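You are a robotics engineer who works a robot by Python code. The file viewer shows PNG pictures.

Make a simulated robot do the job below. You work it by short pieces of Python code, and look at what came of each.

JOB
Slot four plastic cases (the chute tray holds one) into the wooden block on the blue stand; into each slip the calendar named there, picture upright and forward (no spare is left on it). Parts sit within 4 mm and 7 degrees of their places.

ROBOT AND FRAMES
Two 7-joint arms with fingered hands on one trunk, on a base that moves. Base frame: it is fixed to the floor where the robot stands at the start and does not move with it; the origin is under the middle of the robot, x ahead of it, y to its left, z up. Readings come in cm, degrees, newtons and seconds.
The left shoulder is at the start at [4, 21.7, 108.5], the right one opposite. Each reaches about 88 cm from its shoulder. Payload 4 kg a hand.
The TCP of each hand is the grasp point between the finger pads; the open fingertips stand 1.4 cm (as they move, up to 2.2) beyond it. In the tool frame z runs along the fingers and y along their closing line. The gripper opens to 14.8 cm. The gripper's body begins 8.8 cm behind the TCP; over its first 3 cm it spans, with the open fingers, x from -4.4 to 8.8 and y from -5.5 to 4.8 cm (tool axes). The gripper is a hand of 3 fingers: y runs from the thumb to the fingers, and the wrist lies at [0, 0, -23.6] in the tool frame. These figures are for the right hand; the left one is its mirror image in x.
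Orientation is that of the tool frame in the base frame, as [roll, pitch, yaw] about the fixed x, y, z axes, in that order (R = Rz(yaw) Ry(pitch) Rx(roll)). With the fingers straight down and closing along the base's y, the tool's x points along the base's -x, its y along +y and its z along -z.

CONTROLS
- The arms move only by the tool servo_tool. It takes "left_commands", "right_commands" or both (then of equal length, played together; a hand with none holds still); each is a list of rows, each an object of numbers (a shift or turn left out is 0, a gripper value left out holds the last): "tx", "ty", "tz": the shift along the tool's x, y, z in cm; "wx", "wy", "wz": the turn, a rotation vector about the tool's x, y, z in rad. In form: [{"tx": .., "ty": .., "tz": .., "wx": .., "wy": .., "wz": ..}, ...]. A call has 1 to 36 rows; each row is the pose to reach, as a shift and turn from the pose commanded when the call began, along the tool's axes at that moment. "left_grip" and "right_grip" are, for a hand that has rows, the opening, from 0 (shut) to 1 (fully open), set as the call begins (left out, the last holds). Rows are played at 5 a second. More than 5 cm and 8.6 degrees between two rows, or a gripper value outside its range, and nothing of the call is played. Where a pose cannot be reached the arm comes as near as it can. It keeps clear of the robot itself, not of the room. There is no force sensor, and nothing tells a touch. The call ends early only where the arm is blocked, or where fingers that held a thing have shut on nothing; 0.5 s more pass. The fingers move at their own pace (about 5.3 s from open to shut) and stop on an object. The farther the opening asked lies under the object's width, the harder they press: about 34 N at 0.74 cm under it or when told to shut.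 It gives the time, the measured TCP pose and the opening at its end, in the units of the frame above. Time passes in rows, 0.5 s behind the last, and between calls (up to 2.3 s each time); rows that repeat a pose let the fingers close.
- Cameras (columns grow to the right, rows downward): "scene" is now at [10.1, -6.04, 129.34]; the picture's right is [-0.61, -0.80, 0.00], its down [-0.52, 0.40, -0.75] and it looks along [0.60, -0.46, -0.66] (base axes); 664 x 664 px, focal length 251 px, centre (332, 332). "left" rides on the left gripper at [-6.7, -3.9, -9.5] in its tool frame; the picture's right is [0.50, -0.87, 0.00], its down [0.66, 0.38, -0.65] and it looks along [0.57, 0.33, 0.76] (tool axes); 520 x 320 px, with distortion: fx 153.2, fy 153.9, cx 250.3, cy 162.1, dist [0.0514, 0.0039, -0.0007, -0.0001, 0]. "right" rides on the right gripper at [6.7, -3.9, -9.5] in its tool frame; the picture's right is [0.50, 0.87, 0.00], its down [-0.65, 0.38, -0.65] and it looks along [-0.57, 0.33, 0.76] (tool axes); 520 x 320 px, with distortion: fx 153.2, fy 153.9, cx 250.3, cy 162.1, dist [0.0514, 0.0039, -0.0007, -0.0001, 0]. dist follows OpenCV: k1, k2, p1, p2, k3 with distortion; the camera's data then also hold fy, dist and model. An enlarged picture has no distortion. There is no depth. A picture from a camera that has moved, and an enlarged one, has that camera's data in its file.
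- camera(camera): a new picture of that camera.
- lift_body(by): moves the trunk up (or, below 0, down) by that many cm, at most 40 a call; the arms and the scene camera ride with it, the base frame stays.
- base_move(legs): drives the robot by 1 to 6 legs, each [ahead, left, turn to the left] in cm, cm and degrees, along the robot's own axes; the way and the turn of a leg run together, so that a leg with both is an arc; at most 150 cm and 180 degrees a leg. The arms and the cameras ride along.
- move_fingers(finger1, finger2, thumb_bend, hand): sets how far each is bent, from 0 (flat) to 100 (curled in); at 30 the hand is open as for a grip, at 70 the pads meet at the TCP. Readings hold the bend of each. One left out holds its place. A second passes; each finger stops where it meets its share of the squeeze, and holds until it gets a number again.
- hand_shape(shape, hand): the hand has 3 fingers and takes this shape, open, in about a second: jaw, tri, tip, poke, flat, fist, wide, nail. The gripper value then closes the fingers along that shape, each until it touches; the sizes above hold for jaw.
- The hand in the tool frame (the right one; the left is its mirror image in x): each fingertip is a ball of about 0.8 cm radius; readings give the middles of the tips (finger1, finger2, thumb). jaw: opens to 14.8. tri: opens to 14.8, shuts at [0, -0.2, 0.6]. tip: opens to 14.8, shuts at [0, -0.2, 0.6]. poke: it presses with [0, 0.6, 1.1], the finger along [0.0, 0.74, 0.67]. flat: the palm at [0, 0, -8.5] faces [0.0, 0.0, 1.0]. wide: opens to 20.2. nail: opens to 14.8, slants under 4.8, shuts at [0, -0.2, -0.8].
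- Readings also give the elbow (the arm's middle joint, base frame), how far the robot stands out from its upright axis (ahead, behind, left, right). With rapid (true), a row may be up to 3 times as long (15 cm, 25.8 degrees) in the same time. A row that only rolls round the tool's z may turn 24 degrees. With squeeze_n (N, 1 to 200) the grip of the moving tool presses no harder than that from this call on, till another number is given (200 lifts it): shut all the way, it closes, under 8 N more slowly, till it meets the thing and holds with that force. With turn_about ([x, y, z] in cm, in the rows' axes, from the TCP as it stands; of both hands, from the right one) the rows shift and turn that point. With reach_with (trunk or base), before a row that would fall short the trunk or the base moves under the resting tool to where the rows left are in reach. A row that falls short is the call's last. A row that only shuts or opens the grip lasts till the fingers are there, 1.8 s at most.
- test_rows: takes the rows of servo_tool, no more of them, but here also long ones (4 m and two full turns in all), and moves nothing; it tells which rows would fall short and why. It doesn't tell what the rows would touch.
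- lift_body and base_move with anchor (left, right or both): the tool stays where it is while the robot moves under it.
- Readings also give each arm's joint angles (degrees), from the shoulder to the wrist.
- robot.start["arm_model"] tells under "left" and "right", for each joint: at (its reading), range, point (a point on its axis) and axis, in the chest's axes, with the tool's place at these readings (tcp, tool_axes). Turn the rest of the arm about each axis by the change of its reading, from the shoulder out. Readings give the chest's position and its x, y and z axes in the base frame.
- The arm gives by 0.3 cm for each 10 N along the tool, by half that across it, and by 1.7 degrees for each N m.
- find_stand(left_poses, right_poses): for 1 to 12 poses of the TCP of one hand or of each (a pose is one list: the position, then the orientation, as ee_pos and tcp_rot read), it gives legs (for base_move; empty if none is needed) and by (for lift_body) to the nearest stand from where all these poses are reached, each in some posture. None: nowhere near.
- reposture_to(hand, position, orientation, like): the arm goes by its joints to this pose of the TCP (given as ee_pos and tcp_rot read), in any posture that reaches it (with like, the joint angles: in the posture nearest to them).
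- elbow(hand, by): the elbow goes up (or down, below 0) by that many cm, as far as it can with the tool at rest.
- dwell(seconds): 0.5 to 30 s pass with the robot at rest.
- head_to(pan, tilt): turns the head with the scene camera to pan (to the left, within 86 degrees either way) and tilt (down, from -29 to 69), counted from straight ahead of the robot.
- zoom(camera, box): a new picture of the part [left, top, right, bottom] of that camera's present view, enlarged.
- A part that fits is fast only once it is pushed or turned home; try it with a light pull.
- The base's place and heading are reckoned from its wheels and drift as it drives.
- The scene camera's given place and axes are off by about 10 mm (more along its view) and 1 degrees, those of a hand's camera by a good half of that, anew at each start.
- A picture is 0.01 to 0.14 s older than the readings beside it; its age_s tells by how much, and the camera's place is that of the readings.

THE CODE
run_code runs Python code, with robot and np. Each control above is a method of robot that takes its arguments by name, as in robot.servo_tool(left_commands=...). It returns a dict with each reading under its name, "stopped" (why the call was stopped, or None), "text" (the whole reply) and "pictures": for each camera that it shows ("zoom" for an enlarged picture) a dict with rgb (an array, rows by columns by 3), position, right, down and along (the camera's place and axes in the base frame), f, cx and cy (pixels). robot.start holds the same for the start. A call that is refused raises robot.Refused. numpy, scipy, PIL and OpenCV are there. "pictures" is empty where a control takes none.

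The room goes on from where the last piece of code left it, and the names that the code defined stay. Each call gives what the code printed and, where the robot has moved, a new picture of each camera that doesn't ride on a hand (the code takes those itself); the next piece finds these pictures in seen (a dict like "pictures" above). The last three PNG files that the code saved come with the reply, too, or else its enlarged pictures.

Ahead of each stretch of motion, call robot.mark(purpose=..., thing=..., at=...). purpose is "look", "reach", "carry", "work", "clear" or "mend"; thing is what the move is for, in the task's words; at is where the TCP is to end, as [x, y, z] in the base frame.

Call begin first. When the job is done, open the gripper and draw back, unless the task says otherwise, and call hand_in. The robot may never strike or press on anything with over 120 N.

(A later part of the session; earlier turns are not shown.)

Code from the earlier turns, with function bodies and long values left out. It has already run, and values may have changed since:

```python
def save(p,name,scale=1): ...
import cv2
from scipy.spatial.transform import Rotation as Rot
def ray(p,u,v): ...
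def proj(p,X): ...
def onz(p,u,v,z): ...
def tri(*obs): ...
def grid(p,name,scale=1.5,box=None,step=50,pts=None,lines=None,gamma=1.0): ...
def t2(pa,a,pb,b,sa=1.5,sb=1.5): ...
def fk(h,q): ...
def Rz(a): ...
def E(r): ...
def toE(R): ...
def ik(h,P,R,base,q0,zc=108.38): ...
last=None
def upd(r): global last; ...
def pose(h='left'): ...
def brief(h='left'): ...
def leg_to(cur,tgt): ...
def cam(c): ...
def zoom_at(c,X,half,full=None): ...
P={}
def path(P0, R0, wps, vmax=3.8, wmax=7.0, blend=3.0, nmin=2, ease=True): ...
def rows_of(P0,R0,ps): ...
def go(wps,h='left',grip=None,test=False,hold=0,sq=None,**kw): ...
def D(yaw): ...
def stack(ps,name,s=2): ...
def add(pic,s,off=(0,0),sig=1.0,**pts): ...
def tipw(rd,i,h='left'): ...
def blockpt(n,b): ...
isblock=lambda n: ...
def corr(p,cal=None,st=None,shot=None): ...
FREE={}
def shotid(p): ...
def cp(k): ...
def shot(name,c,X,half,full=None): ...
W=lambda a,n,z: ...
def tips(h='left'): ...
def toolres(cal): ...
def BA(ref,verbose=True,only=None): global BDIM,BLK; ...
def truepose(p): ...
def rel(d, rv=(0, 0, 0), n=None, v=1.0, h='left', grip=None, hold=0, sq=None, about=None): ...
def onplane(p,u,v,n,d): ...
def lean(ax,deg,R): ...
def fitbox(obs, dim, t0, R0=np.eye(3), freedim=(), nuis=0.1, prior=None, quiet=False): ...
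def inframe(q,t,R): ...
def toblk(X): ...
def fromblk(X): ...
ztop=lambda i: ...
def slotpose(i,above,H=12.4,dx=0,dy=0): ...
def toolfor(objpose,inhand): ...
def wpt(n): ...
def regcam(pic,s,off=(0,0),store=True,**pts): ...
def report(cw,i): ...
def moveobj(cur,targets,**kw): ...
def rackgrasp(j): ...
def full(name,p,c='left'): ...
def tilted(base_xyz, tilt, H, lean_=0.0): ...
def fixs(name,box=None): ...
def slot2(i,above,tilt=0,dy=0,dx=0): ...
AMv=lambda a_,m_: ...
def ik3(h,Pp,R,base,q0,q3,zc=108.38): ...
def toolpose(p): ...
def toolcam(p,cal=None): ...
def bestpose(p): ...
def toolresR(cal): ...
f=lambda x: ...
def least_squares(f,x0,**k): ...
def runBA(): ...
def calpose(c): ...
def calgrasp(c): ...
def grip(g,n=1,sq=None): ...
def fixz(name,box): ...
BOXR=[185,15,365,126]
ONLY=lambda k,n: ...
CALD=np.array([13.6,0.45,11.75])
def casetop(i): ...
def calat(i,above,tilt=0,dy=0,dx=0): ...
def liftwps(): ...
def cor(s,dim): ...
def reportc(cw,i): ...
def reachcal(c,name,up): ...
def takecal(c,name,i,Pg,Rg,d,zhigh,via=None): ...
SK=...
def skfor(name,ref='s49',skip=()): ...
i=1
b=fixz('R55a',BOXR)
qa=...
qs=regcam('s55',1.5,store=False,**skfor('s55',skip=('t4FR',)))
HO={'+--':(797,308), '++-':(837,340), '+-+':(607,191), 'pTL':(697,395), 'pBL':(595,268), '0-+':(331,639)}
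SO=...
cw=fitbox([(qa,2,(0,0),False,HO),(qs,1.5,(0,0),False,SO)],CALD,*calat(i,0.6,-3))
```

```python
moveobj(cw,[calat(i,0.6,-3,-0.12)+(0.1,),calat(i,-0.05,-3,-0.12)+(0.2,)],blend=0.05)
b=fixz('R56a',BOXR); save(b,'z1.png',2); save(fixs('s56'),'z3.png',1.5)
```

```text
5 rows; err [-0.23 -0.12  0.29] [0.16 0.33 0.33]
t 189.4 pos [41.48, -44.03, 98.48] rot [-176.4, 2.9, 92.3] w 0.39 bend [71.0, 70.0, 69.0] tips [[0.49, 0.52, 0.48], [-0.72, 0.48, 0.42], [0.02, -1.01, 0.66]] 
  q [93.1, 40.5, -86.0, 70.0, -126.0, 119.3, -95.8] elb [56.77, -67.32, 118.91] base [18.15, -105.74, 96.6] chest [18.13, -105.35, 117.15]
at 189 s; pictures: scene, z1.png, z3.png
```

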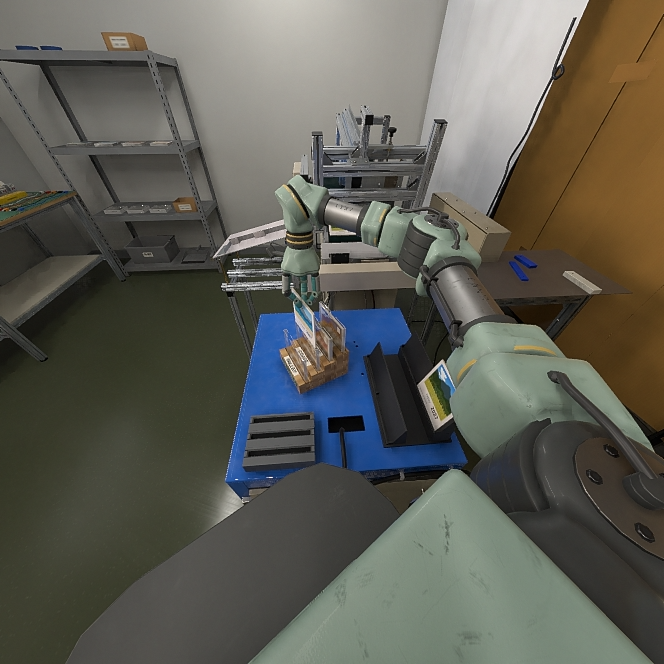

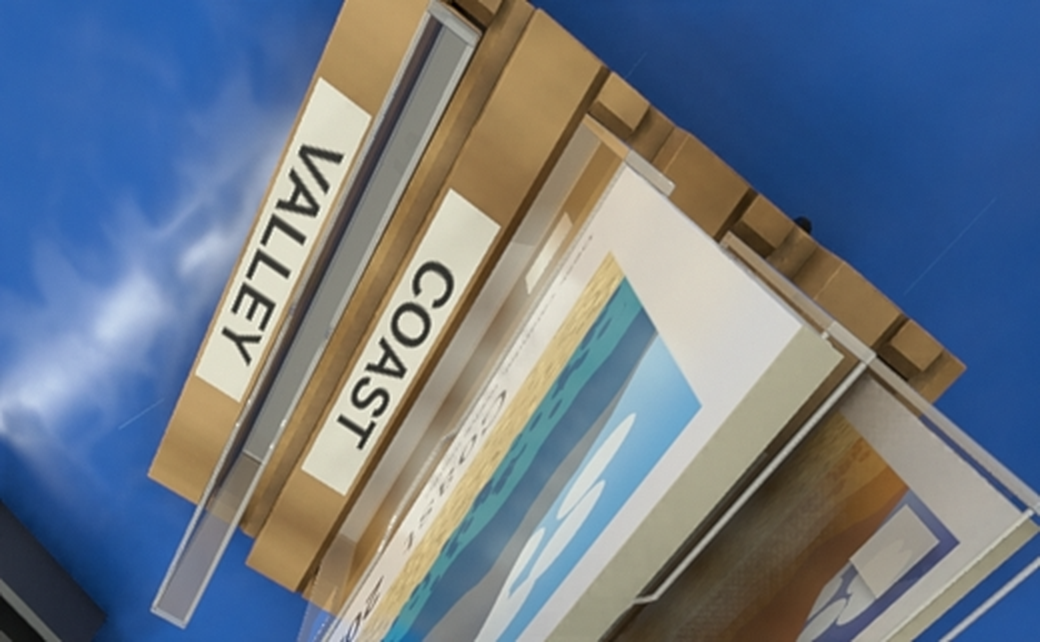

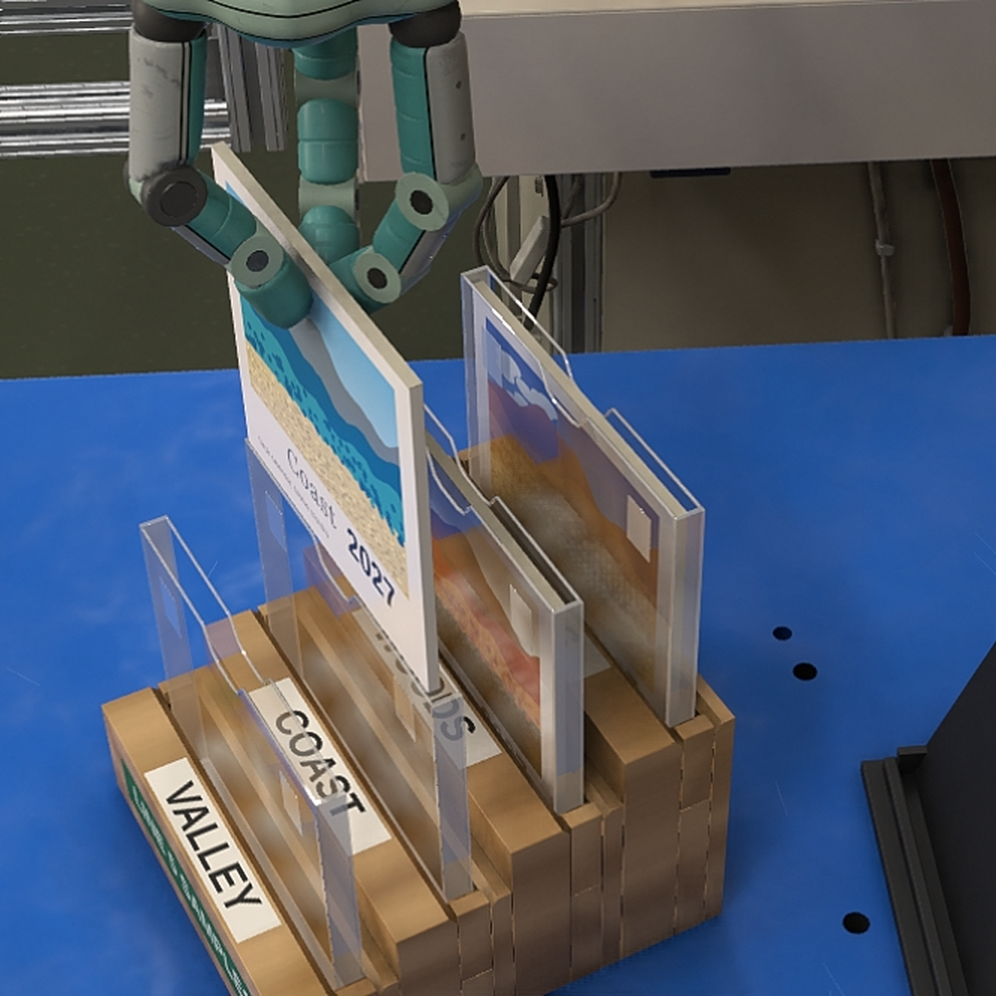

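```python
qa=regcam('R56a',2,store=False,l1FL=(320,77), l1BL=(372,117), l1FR=(194,374), l1BR=(240,402), l2FL=(451,187), l2BL=(501,227), l2FR=(300,468), l2BR=(344,495), t1FR=(147,475), t2FR=(245,563), t4BL=(967,368), k2FL=(630,149), k2BL=(676,186), k1FR=(149,610), k1BR=(185,629))
qs=regcam('s56',1.5,store=False,**skfor('s56',skip=('t4FR',)))
HO={'+--':(803,324), '++-':(843,357), '+-+':(625,162), 'pTL':(702,407), 'pBL':(611,251), '0-+':(322,639)}
SO={'---':(408,389), '-+-':(422,384), '--+':(428,688), '-++':(440,683), '+-+':(249,438), '+--':(211,147), '++-':(223,143), 'pTR':(393,389), 'pBR':(408,600), 'pBL':(248,380)}
cw=fitbox([(qa,2,(0,0),False,HO),(qs,1.5,(0,0),False,SO)],CALD,*calat(i,0.3,-3))
reportc(cw,i)
for n in ('R54a','R55a','R56a'):
    t,R=toolpose(P[n]); print(n,t,toE(R),P[n]['read']['right_ee_pos'],P[n]['read']['right_tcp_rot'], P[n].get('age_s'))
```

```text
R56a shift [ 0.06  0.05  0.01 -0.01  0.06  0.06] rms 0.40
{'k1FL': (0.0, -2.5), 'k1BL': (0.0, -2.5), 'k1FR': (0.0, -2.0), 'k1BR': (0.0, -2.0), 'k2FR': (-0.5, -3.0), 'k2BR': (-1.0, -3.5), 'k3BR': (1.0, -3.0), 'hole1': (0.5, -2.0), 'hole2': (0.5, -2.0), 'hole3': (0.5, -2.0), 't1FL': (0.0, -2.0), 't4BR': (0.5, -2.5)}
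s56 shift [ 0.07 -0.25 -0.09  0.02 -0.06  0.03] rms 0.38
t [ 41.24 -44.18  93.15] rv [2.95 0.19 0.19] dim [13.6   0.45 11.75] sd [0.01 0.01 0.01 0.06 0.07 0.06] nuis [] rms 1.03 [((0, '0-+'), -2.1), ((1, '--+'), 1.9), ((1, '-++'), 1.7), ((1, '+--'), -1.9), ((1, '++-'), -1.8), ((1, 'pBL'), 1.6), ((1, 'pBL'), 1.8)]
+0+ [-0.25  7.02  0.11]
-0+ [-0.15 -6.58  0.12]
+0- [-0.23  7.03 11.86]
-0- [-0.12 -6.57 11.87]
R54a [ 41.88 -43.65  99.72] [-178.44    3.17   91.18] [41.85, -43.66, 99.84] [-178.6, 3.3, 91.2] 0.093
R55a [ 41.81 -43.88  98.79] [-176.86    3.22   91.83] [41.87, -43.92, 98.85] [-177.0, 3.1, 91.8] 0.073
R56a [ 41.55 -44.07  98.34] [-176.54    2.86   92.3 ] [41.48, -44.03, 98.48] [-176.4, 2.9, 92.3] 0.087
at 189 s; pictures: none, as the robot has not moved
```

```python
robot.mark(purpose='mend',thing='Coast calendar',at=[41.7,-43.9,98.7])
moveobj(cw,[calat(i,0.68,-3,-0.1,-0.05)+(0.2,),calat(i,0.40,-3,-0.12,-0.02)+(0.1,)],blend=0.05)
b=fixz('R57a',BOXR); save(b,'z1.png',2); save(fixs('s57'),'z3.png',1.5)
```

```text
11 rows; err [ 0.12  0.08 -0.26] [-0.34 -0.13  0.1 ]
t 192.2 pos [41.75, -43.71, 98.48] rot [-176.6, 6.2, 92.2] w 0.39 bend [71.0, 70.0, 69.0] tips [[0.49, 0.52, 0.48], [-0.72, 0.48, 0.42], [0.02, -1.01, 0.66]] 
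  q [94.4, 38.1, -88.5, 63.9, -124.9, 122.1, -100.6] elb [55.38, -66.6, 119.9] base [18.15, -105.74, 96.6] chest [18.13, -105.33, 117.14]
at 192 s; pictures: scene, z1.png, z3.png
```

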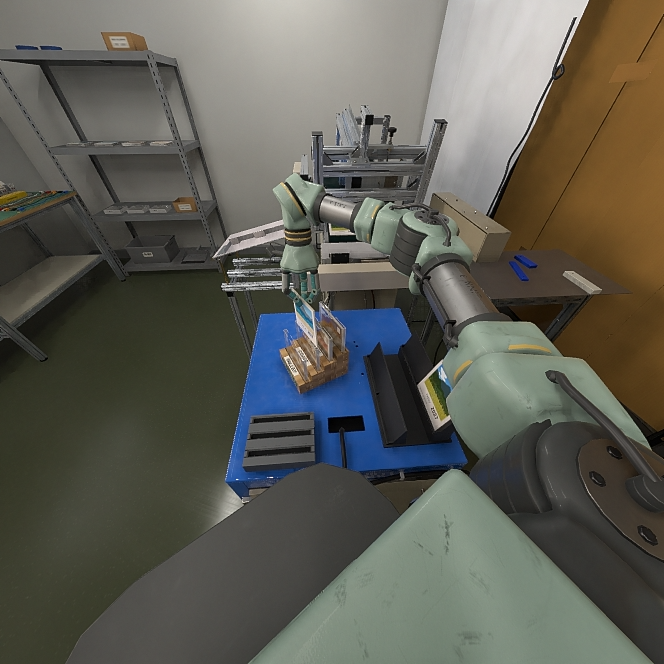

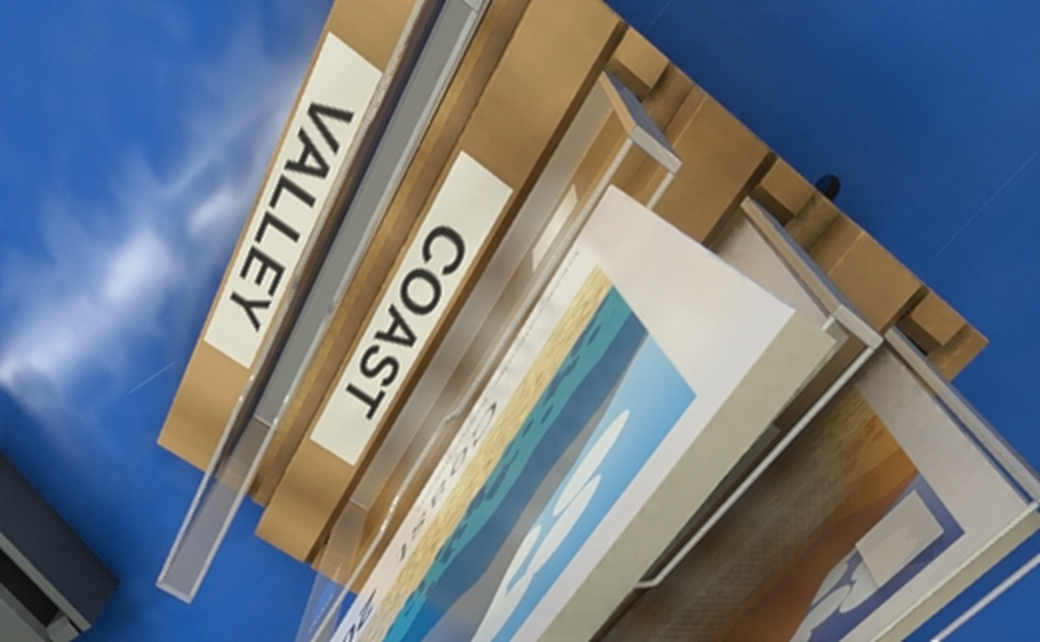

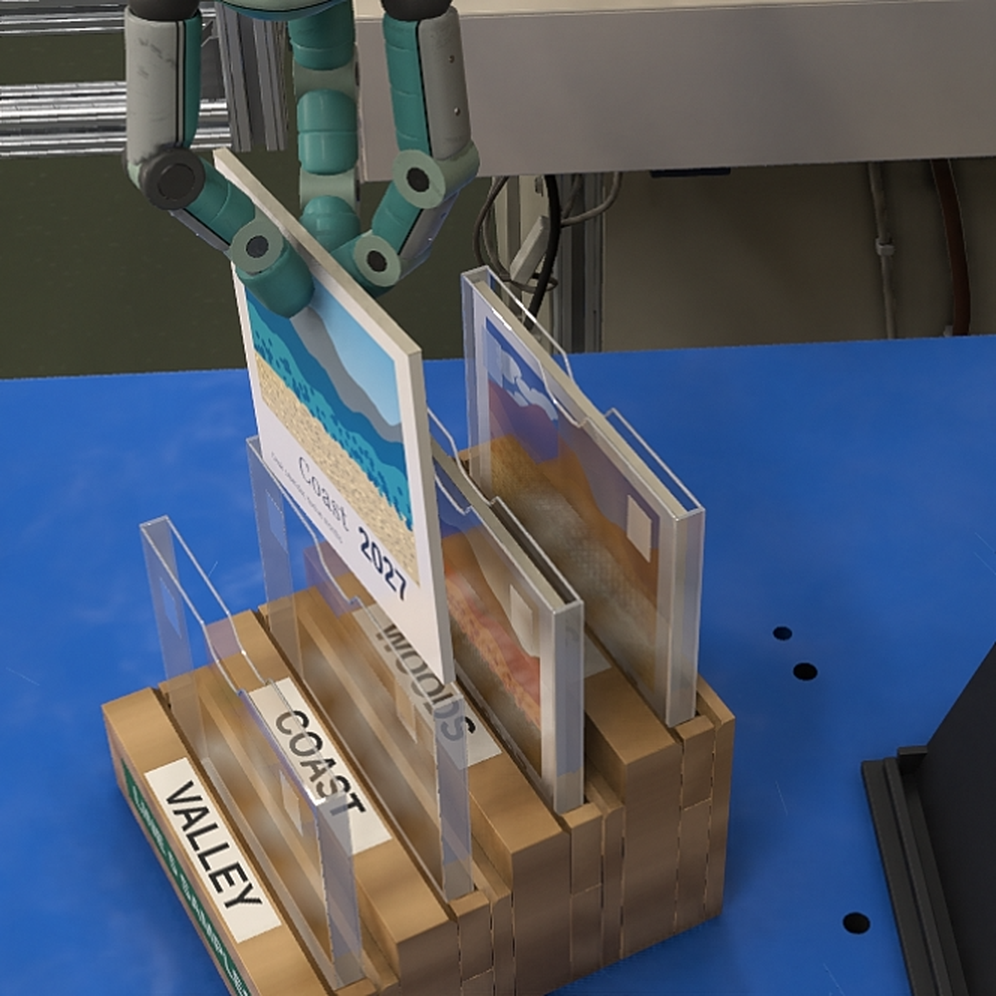

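```python
qa=regcam('R57a',2,store=False,l1FL=(331,31), l1BL=(383,71), l1FR=(202,339), l1BR=(248,368), l2FL=(463,150), l2BL=(514,190), l2FR=(309,438), l2BR=(354,466), t1FR=(156,443), t2FR=(255,535), t4BL=(990,340), k2FL=(637,124), k2BL=(683,162), k1FR=(155,584), k1BR=(191,604))
qs=regcam('s57',1.5,store=False,**skfor('s57',skip=('t4FR',)))
HO={'+--':(796,309), '++-':(837,341), '+-+':(611,184), 'pTL':(696,395), 'pBL':(598,264), '0-+':(331,639)}
SO={'---':(408,354), '-+-':(422,349), '--+':(444,686), '-++':(456,681), '+-+':(262,458), '+--':(213,152), '++-':(225,148), 'pTR':(393,359), 'pBR':(420,588), 'pBL':(258,398)}
cw=fitbox([(qa,2,(0,0),False,HO),(qs,1.5,(0,0),False,SO)],CALD,*calat(i,0.3,-3))
reportc(cw,i)
save(shot('s57b','scene',FREE['k2FL'],14),'z2.png',1.5)
```

```text
R57a shift [ 0.03  0.02 -0.   -0.05 -0.01  0.03] rms 0.51
{'k1FL': (0.0, -2.5), 'k1BL': (0.0, -2.5), 'k2FL': (-0.5, -3.0), 'k1FR': (0.0, -2.5), 'k1BR': (0.0, -2.5), 'k2FR': (0.0, -2.5), 'k2BR': (0.0, -2.5), 'k3BR': (1.0, -3.5), 'hole1': (0.5, -2.0), 'hole2': (0.5, -2.0), 'hole3': (0.5, -2.0), 't1FL': (0.0, -2.0), 't4BR': (0.5, -2.5)}
s57 shift [ 0.06 -0.25 -0.1   0.01 -0.07  0.01] rms 0.34
t [ 41.43 -44.33  93.29] rv [-2.45  0.    0.54] dim [13.6   0.45 11.75] sd [0.01 0.01 0.01 0.06 0.08 0.06] nuis [] rms 0.74 [((1, '-++'), -1.7), ((1, 'pBL'), 2.3)]
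+0+ [-0.1   6.28 -0.36]
-0+ [ 0.09 -7.26  0.93]
+0- [-0.09  7.4  11.33]
-0- [ 0.1  -6.14 12.63]
at 192 s; pictures: z2.png
```

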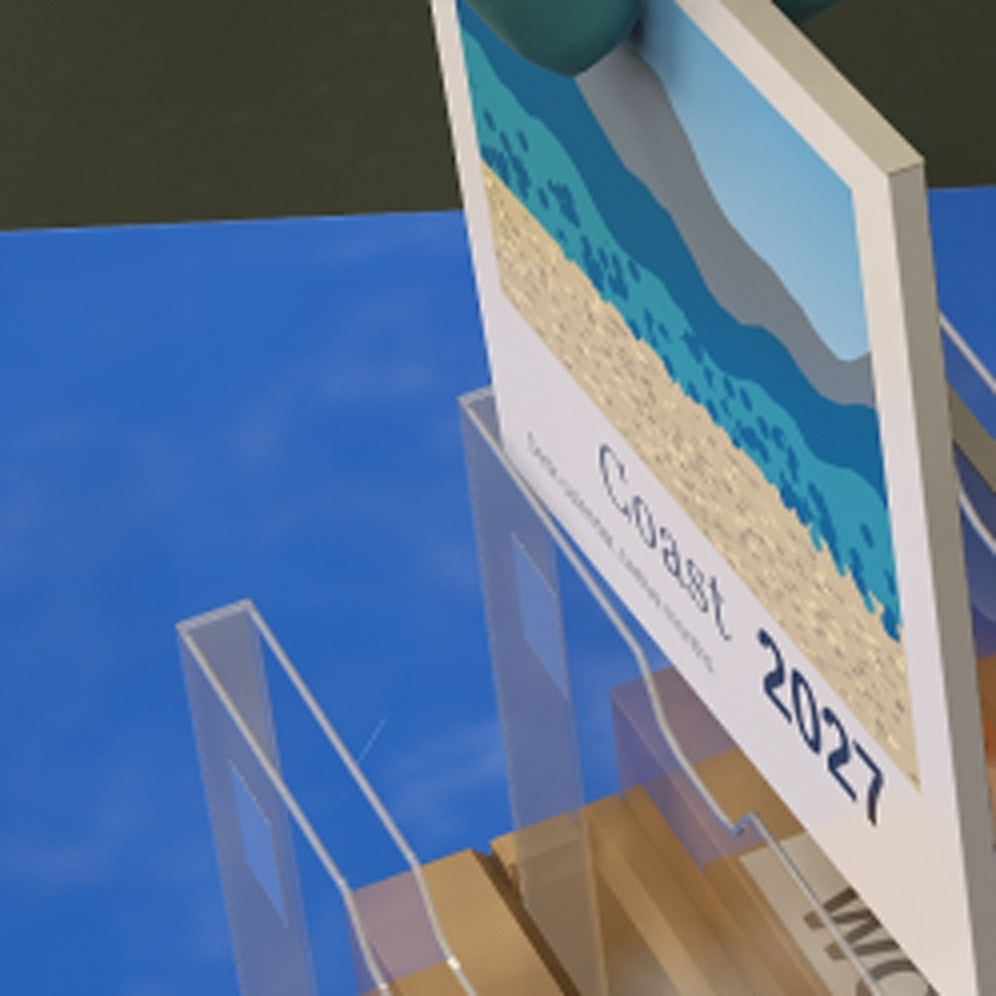

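```python
robot.mark(purpose='work',thing='Coast calendar into its case',at=[41.7,-44.3,88.3])
moveobj(cw,[calat(i,-0.08,-4.2,-0.05)+(0.2,),calat(i,-0.22,-3.4,0.06)+(0.15,),calat(i,-1.0,-2.5,0.06)+(0.25,)],blend=0.1)
b=fixz('R58a',BOXR); save(b,'z1.png',2); save(fixs('s58'),'z3.png',1.5)
```

```text
10 rows; err [0.17 0.01 0.12] [-0.06  0.18 -0.16]
t 194.5 pos [41.92, -43.73, 97.36] rot [-176.5, 3.3, 91.5] w 0.39 bend [71.0, 70.0, 69.0] tips [[0.49, 0.52, 0.48], [-0.72, 0.48, 0.42], [0.02, -1.01, 0.66]] 
  q [90.1, 40.3, -82.9, 69.0, -128.8, 120.0, -96.2] elb [57.12, -67.37, 118.16] base [18.15, -105.74, 96.6] chest [18.26, -105.39, 117.62]
at 195 s; pictures: scene, z1.png, z3.png
```

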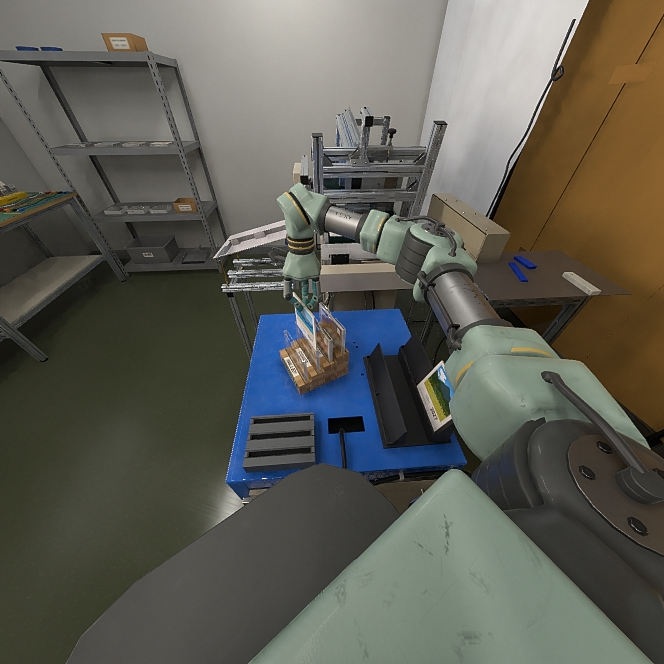

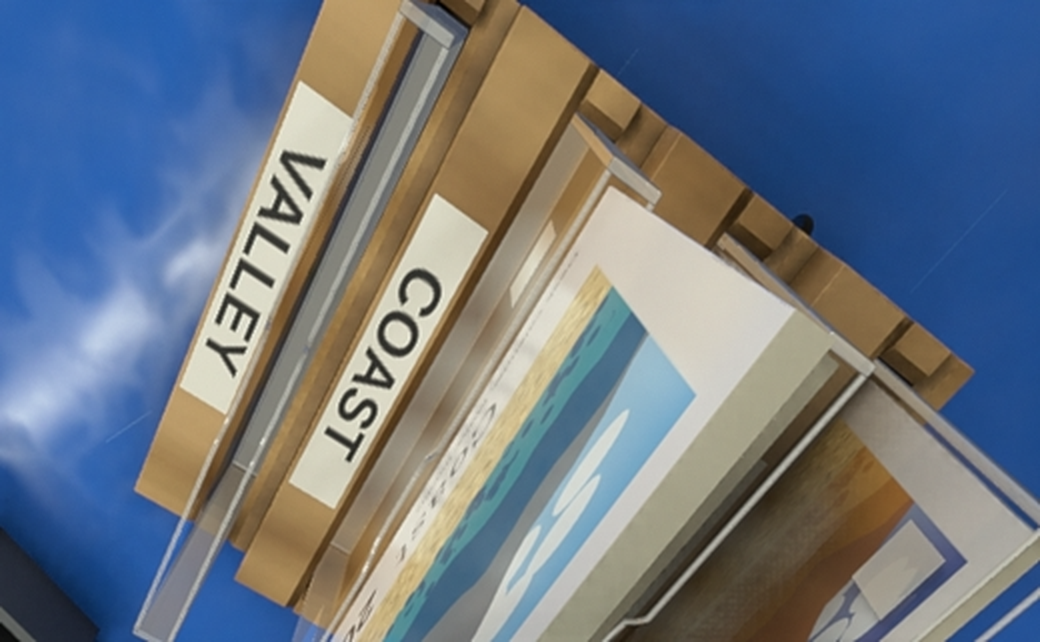

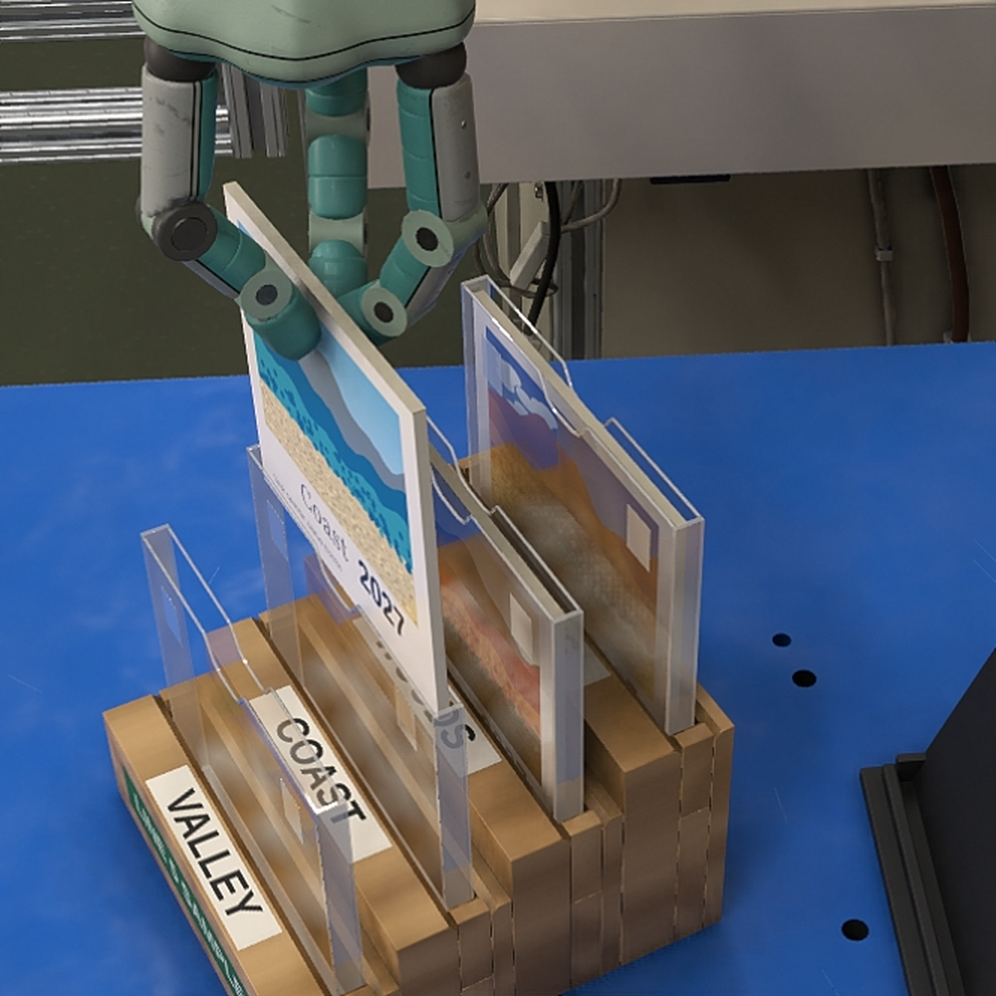

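```python
qa=regcam('R58a',2,store=False,l1FL=(301,80), l1BL=(354,119), l1FR=(178,386), l1BR=(225,415), l2FL=(437,193), l2BL=(489,232), l2FR=(288,482), l2BR=(334,510), t1FR=(133,489), t2FR=(234,579), t4BL=(975,371), k2FL=(614,155), k2BL=(662,193))
qs=regcam('s58',1.5,store=False,**skfor('s58',skip=('t4FR',)))
HO={'+--':(797,309), '++-':(837,341), '+-+':(611,184), 'pTL':(696,395), 'pBL':(598,264), '0-+':(331,639)}
SO={'---':(412,414), '-+-':(426,409), '+--':(223,185), '++-':(235,181), 'pTR':(397,415), 'pBR':(418,628)}
cw=fitbox([(qa,2,(0,0),False,HO),(qs,1.5,(0,0),False,SO)],CALD,*calat(i,-1,-3))
reportc(cw,i)
save(shot('s58b','scene',FREE['k2FR'],14),'z2.png',1.5)
```

```text
R58a shift [ 0.07  0.12  0.06 -0.06  0.07  0.09] rms 0.42
{'k1FL': (1.0, 6.0), 'k1BL': (1.0, 6.0), 'k2FL': (0.5, 6.0), 'k1FR': (1.0, 6.0), 'k1BR': (0.5, 5.5), 'k2BR': (0.5, 6.5), 'k3BR': (0.5, 6.0), 'hole1': (-0.5, 5.0), 'hole2': (-0.5, 5.0), 'hole3': (-0.5, 5.0), 't1FL': (1.0, 5.5), 't4BR': (0.0, 6.0)}
s58 shift [ 0.03 -0.24 -0.11  0.01 -0.1   0.01] rms 0.34
t [ 41.52 -44.12  92.07] rv [ 0.47  0.   -0.45] dim [13.6   0.45 11.75] sd [0.01 0.01 0.02 0.07 0.09 0.07] nuis [] rms 0.51 []
+0+ [ 0.11  6.81 -1.26]
-0+ [ 0.07 -6.77 -0.66]
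+0- [ 0.11  7.33 10.48]
-0- [ 0.07 -6.25 11.08]
at 195 s; pictures: z2.png
```

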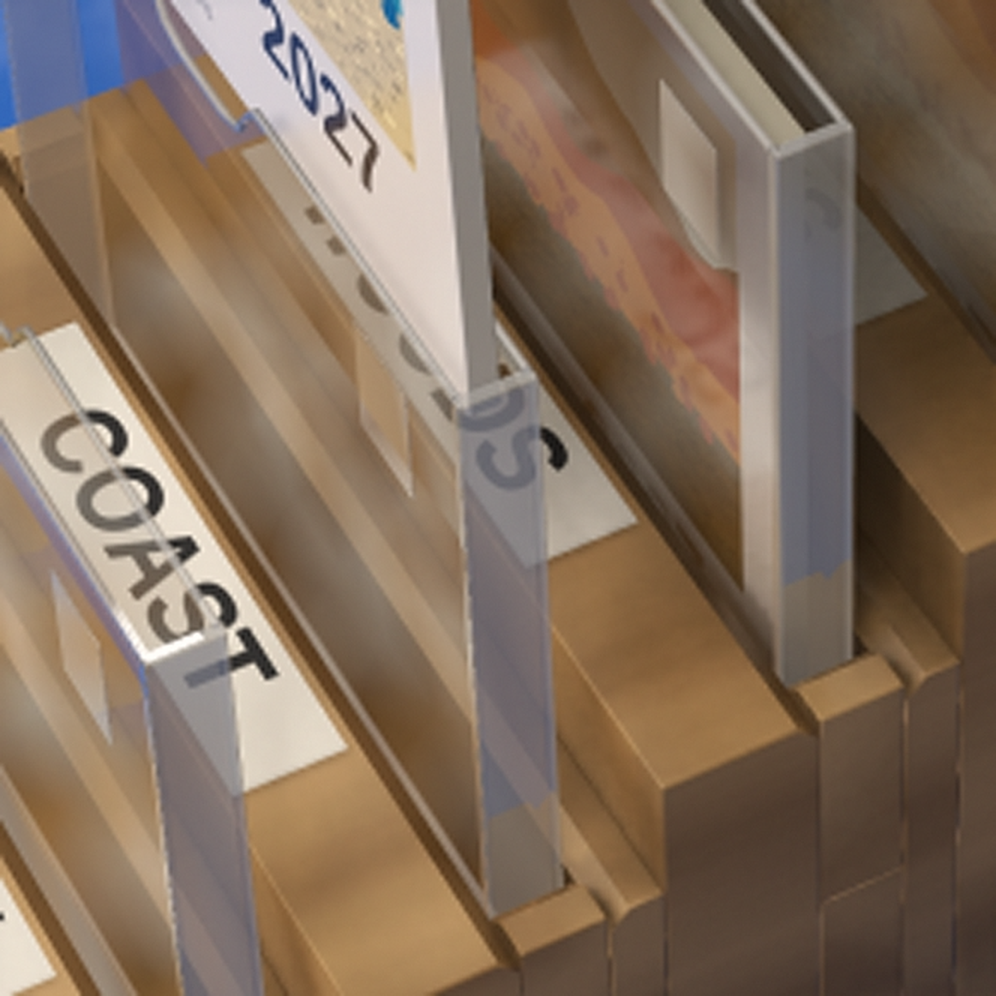

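```python
moveobj(cw,[calat(i,-2.4,0,0)+(0.5,),calat(i,-10.05,0,0)+(0.9,)],blend=0.1)
b=fixz('R59a',BOXR); save(b,'z2.png',2)
robot.mark(purpose='clear',thing='Coast calendar',at=pose()[0].tolist())
grip(0.2)
b=fixz('R60a',BOXR); save(b,'z1.png',2); save(fixs('s60'),'z3.png',1.5)
Pg,Rg=calgrasp('V'); P0,R0=pose(); up=96
Pa=Pg-Rg[:,2]*max(7,(up-3-Pg[2])/0.94)
print(robot.test_rows(right_commands=rows_of(P0,R0,path(P0,R0,[(np.r_[P0[:2],up],R0,2.0),(Pa,Rg),(Pg,Rg,1.5)],blend=2.0)))['text'])
```

```text
12 rows; err [-0.08  0.03  0.01] [ 0.17 -0.08  0.05]
t 197.3 pos [41.76, -44.21, 88.3] rot [-176.6, 0.6, 92.0] w 0.39 bend [71.0, 70.0, 69.0] tips [[0.49, 0.52, 0.48], [-0.72, 0.48, 0.42], [0.02, -1.01, 0.66]] 
  q [78.8, 42.1, -79.8, 73.9, -129.9, 107.3, -88.2] elb [57.93, -68.19, 112.65] base [18.15, -105.74, 96.6] chest [18.26, -105.39, 117.62]
t 198.4 pos [41.72, -44.16, 88.26] rot [-176.6, 0.5, 92.0] w 2.88 bend [62.0, 63.0, 63.0] tips [[1.88, 1.17, 0.45], [-1.89, 1.08, 0.6], [-0.06, -2.29, 0.59]] 
  q [78.8, 42.0, -79.8, 73.7, -129.9, 107.2, -88.3] elb [57.59, -68.36, 112.37] base [18.15, -105.74, 96.6] chest [18.25, -105.4, 117.62]
every row is in reach
right fingertips at the last pose, as now bent (base frame): [[67.8, -75.5, 86.2], [66.2, -78.9, 86.2], [64.0, -75.9, 87.3]]
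at 198 s; pictures: scene, z2.png, z1.png, z3.png
```

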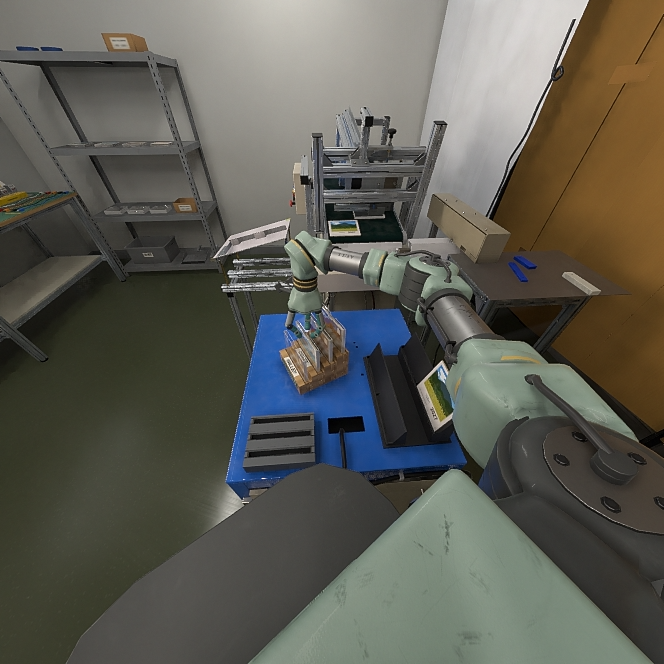

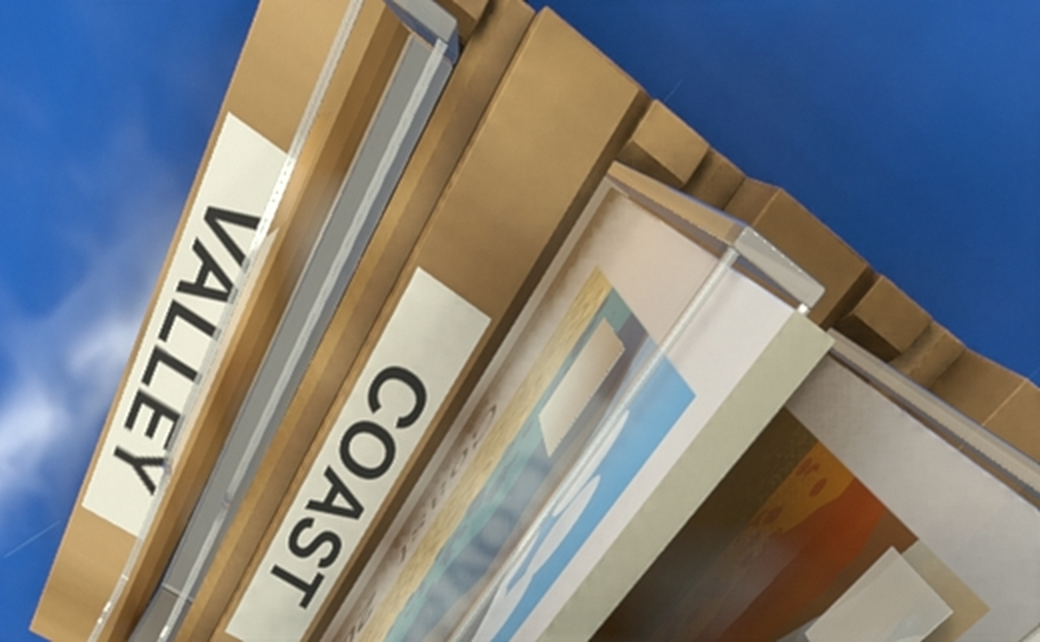

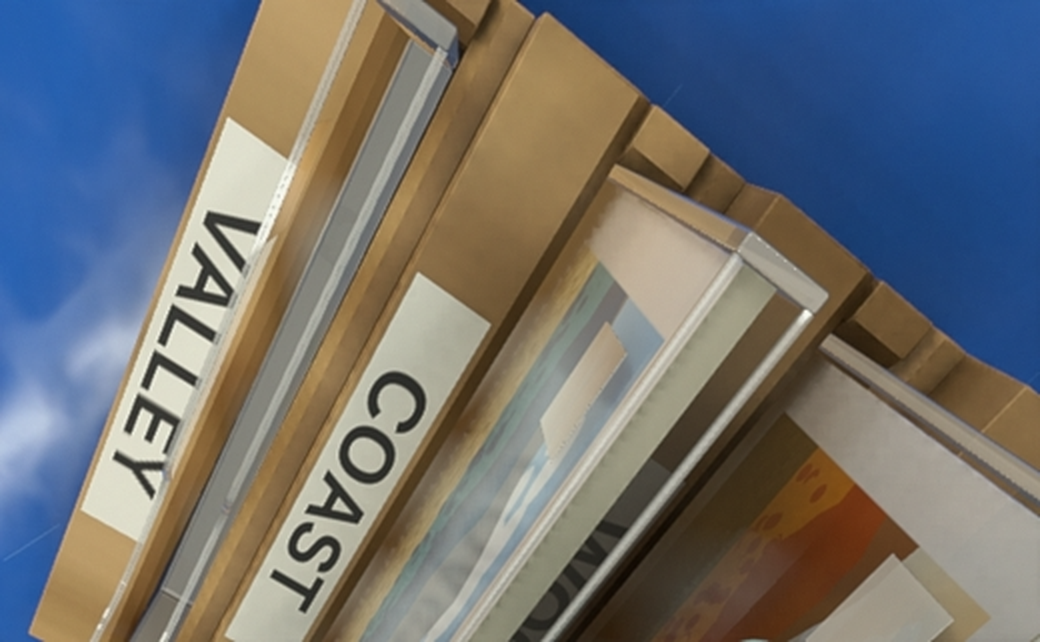

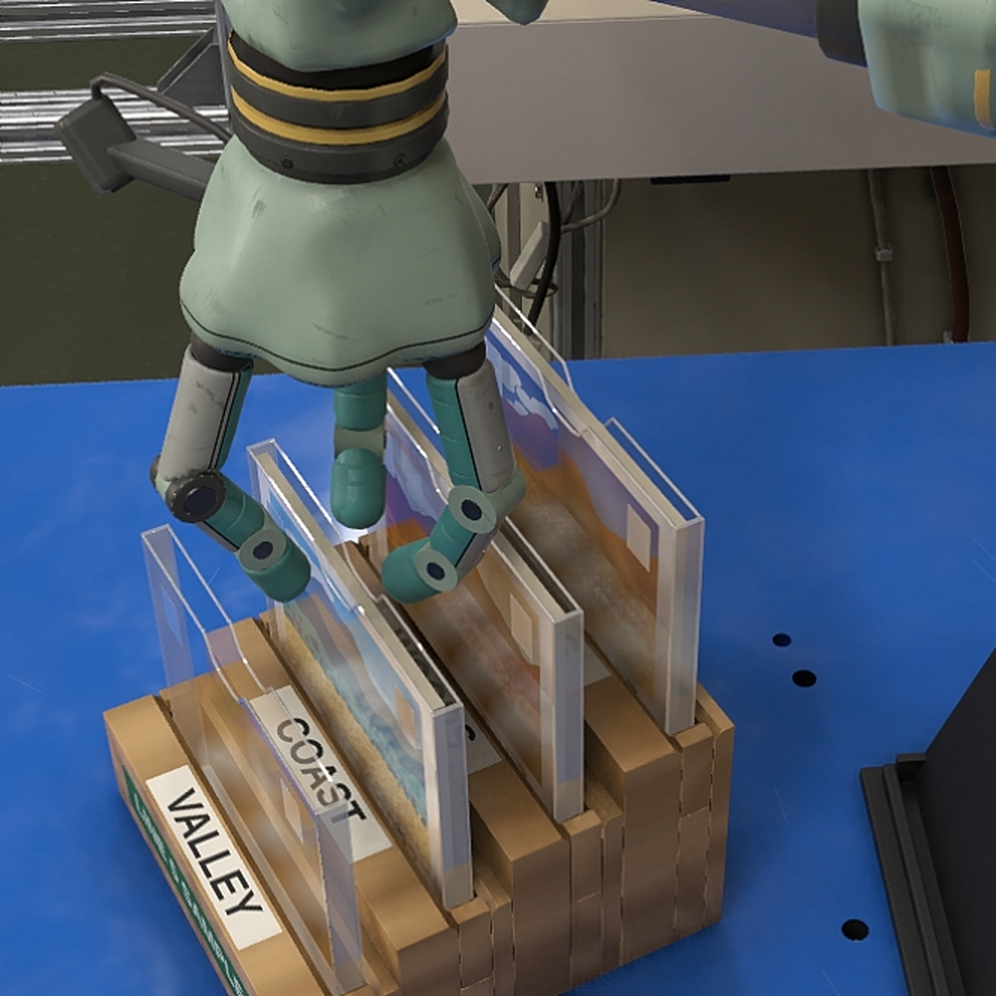

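```python
Pg,Rg,d=reachcal('V','Valley',96)
# test the carry beforehand (nothing moves)
ih=(np.array([0.0,-0.22,5.3]),Rot.from_euler('x',-3.0,degrees=True).as_matrix())
Pt,Rt=toolfor(calat(0,1.0,-3,-0.2),ih); print(Pt,toE(Rt))
P0,R0=pose()
print(robot.test_rows(right_commands=rows_of(P0,R0,path(P0,R0,[(np.r_[62,-75,96],D(66.5)),(np.r_[46,-57,103],Rt),(np.r_[Pt[:2],102],Rt),(Pt,Rt),(Pt-[0,0,11],Rt)],blend=2.0)))['text'])
```

```text
20 rows; err [ 0.1  -0.15 -0.  ] [-0.1   0.01 -0.27]
t 203.5 pos [67.22, -77.26, 89.66] rot [-159.9, 0.1, 66.2] w 2.81 bend [62.0, 62.0, 63.0] tips [[2.01, 1.22, 0.64], [-1.89, 1.14, 0.61], [-0.06, -2.29, 0.59]] 
  q [72.4, 114.9, -91.8, 115.2, -91.4, 72.5, -87.2] elb [74.71, -107.34, 121.14] base [18.15, -105.74, 96.6] chest [18.21, -105.66, 117.39]
to grasp [ 0.12 -0.19  2.75]
[ 37.78 -44.24  97.3 ] [-177.      3.     91.49]
every row is in reach
right fingertips at the last pose, as now bent (base frame): [[38.6, -42.3, 85.6], [38.7, -46.2, 85.8], [35.2, -44.4, 85.8]]
at 204 s; pictures: scene, z1.png, z3.png
```

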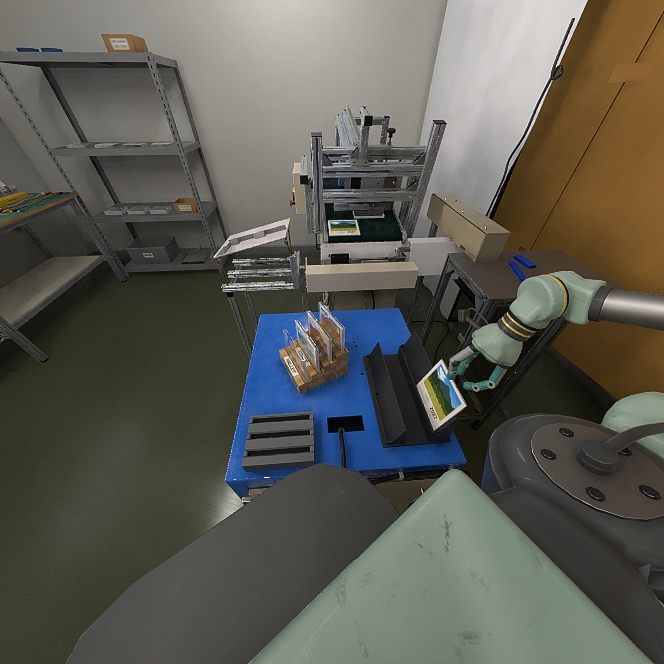

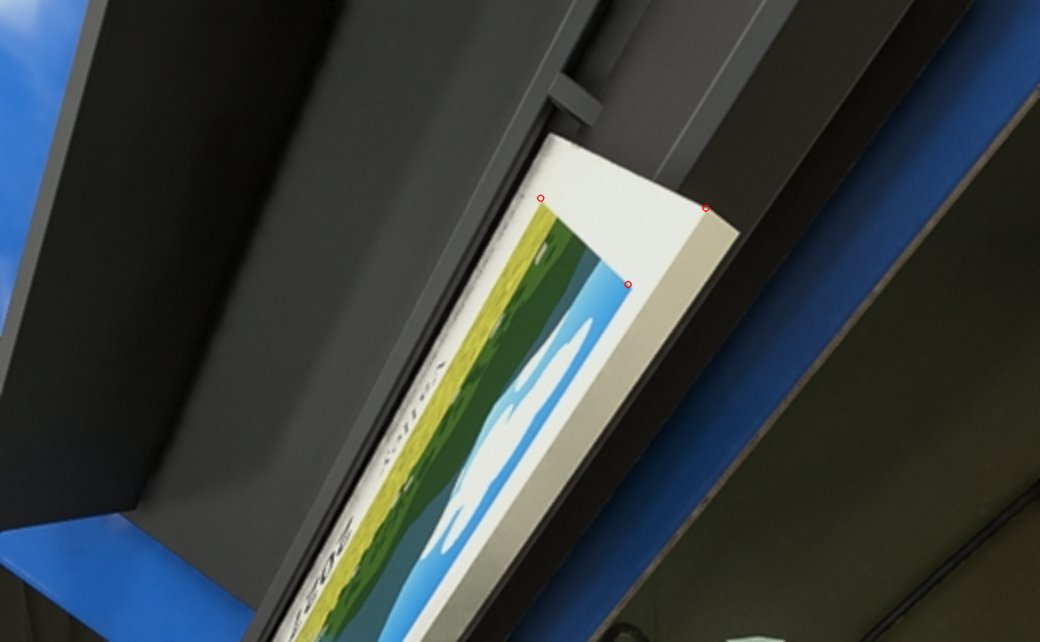

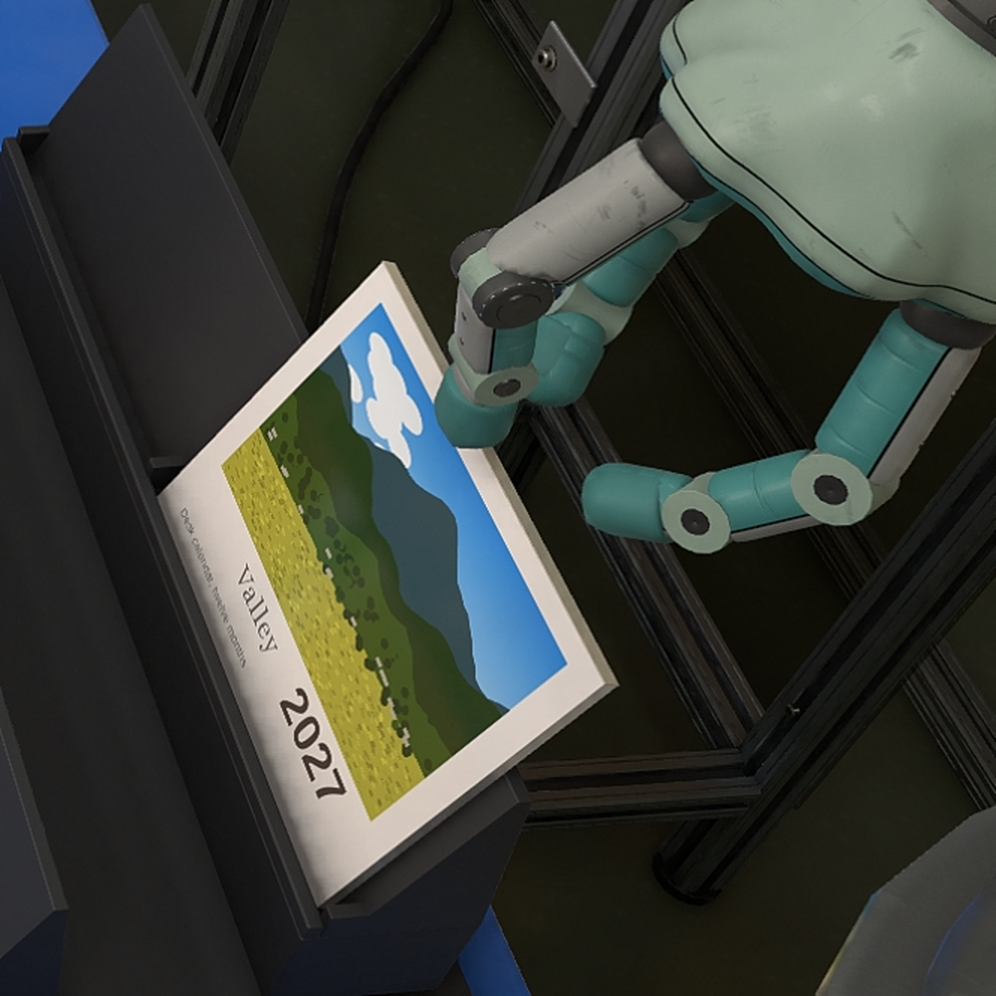

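```python
def takecal(c,name,i,Pg,Rg,d,zhigh):
    P0,R0=pose(); go([(P0+R0@d,Rg,0.9)]); grip(0.0)
    b=fixz('Rg'+c,BOXR); save(b,'z2.png',2)
    assert last['right_fingertips'][2][1]<-0.9 or last['right_grip_width']>0.12
    ih=(np.array([0.0,-0.1,5.3]),Rot.from_euler('x',-3.1,degrees=True).as_matrix())
    Pt,Rt=toolfor(calat(i,1.3,-4.5,-0.3),ih)
    robot.mark(purpose='carry',thing=name+' calendar',at=Pt.tolist())
    w=liftwps(); a=w[-1][0]; 
    w+=[(np.r_[a[:2]+(Pt[:2]-a[:2])*0.1,zhigh-1],w[-1][1]),(np.r_[a[:2]+(Pt[:2]-a[:2])*0.6,zhigh],Rt),(np.r_[Pt[:2],zhigh-1.5],Rt),(Pt+[0,0,1.2],Rt),(Pt,Rt,0.7)]
    go(w,blend=1.6)
    b=fixz('Rc'+c+'a',BOXR); save(b,'z1.png',2); save(fixs('sc'+c),'z3.png',1.5)
P0,R0=pose(); ihm=bestpose(P['R58a']); print(ihm[1].T@(cw[0]-ihm[0]), np.degrees(Rot.from_matrix(ihm[1].T@cw[1]).as_rotvec()))
takecal('V','Valley',0,Pg,Rg,d+np.array([0,0.03,0]),104.7)
```

```text
[-0.01 -0.03  5.23] [-3.5   0.72  0.41]
4 rows; err [-0.25  0.12  0.09] [-0.19  0.05  0.23]
t 204.7 pos [66.02, -76.59, 87.23] rot [-159.9, 0.2, 66.7] w 2.81 bend [62.0, 62.0, 63.0] tips [[2.01, 1.22, 0.64], [-1.89, 1.14, 0.61], [-0.06, -2.29, 0.59]] 
  q [72.2, 112.3, -95.7, 115.5, -92.0, 67.2, -84.1] elb [75.14, -105.74, 120.51] base [18.15, -105.74, 96.6] chest [18.21, -105.63, 117.39]
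t 206.7 pos [66.07, -76.59, 87.19] rot [-159.9, 0.2, 66.7] w 0.49 bend [71.0, 71.0, 68.0] tips [[0.73, 0.44, 0.43], [-0.45, 0.52, 0.55], [-0.02, -1.02, 0.57]] 
  q [72.2, 112.3, -95.7, 115.4, -91.9, 67.1, -84.3] elb [75.14, -105.74, 120.51] base [18.15, -105.74, 96.6] chest [18.21, -105.64, 117.39]
24 rows; err [-0.01 -0.01 -0.05] [ 0.1  -0.2  -0.17]
t 212.4 pos [37.65, -44.06, 97.53] rot [-177.1, 4.4, 91.3] w 0.5 bend [71.0, 70.0, 68.0] tips [[0.6, 0.52, 0.42], [-0.67, 0.42, 0.41], [-0.02, -1.02, 0.57]] 
  q [87.6, 35.4, -76.5, 69.2, -136.6, 127.3, -95.7] elb [54.09, -65.71, 116.66] base [18.15, -105.74, 96.6] chest [18.02, -105.32, 117.2]
at 212 s; pictures: scene, z2.png, z1.png, z3.png
```

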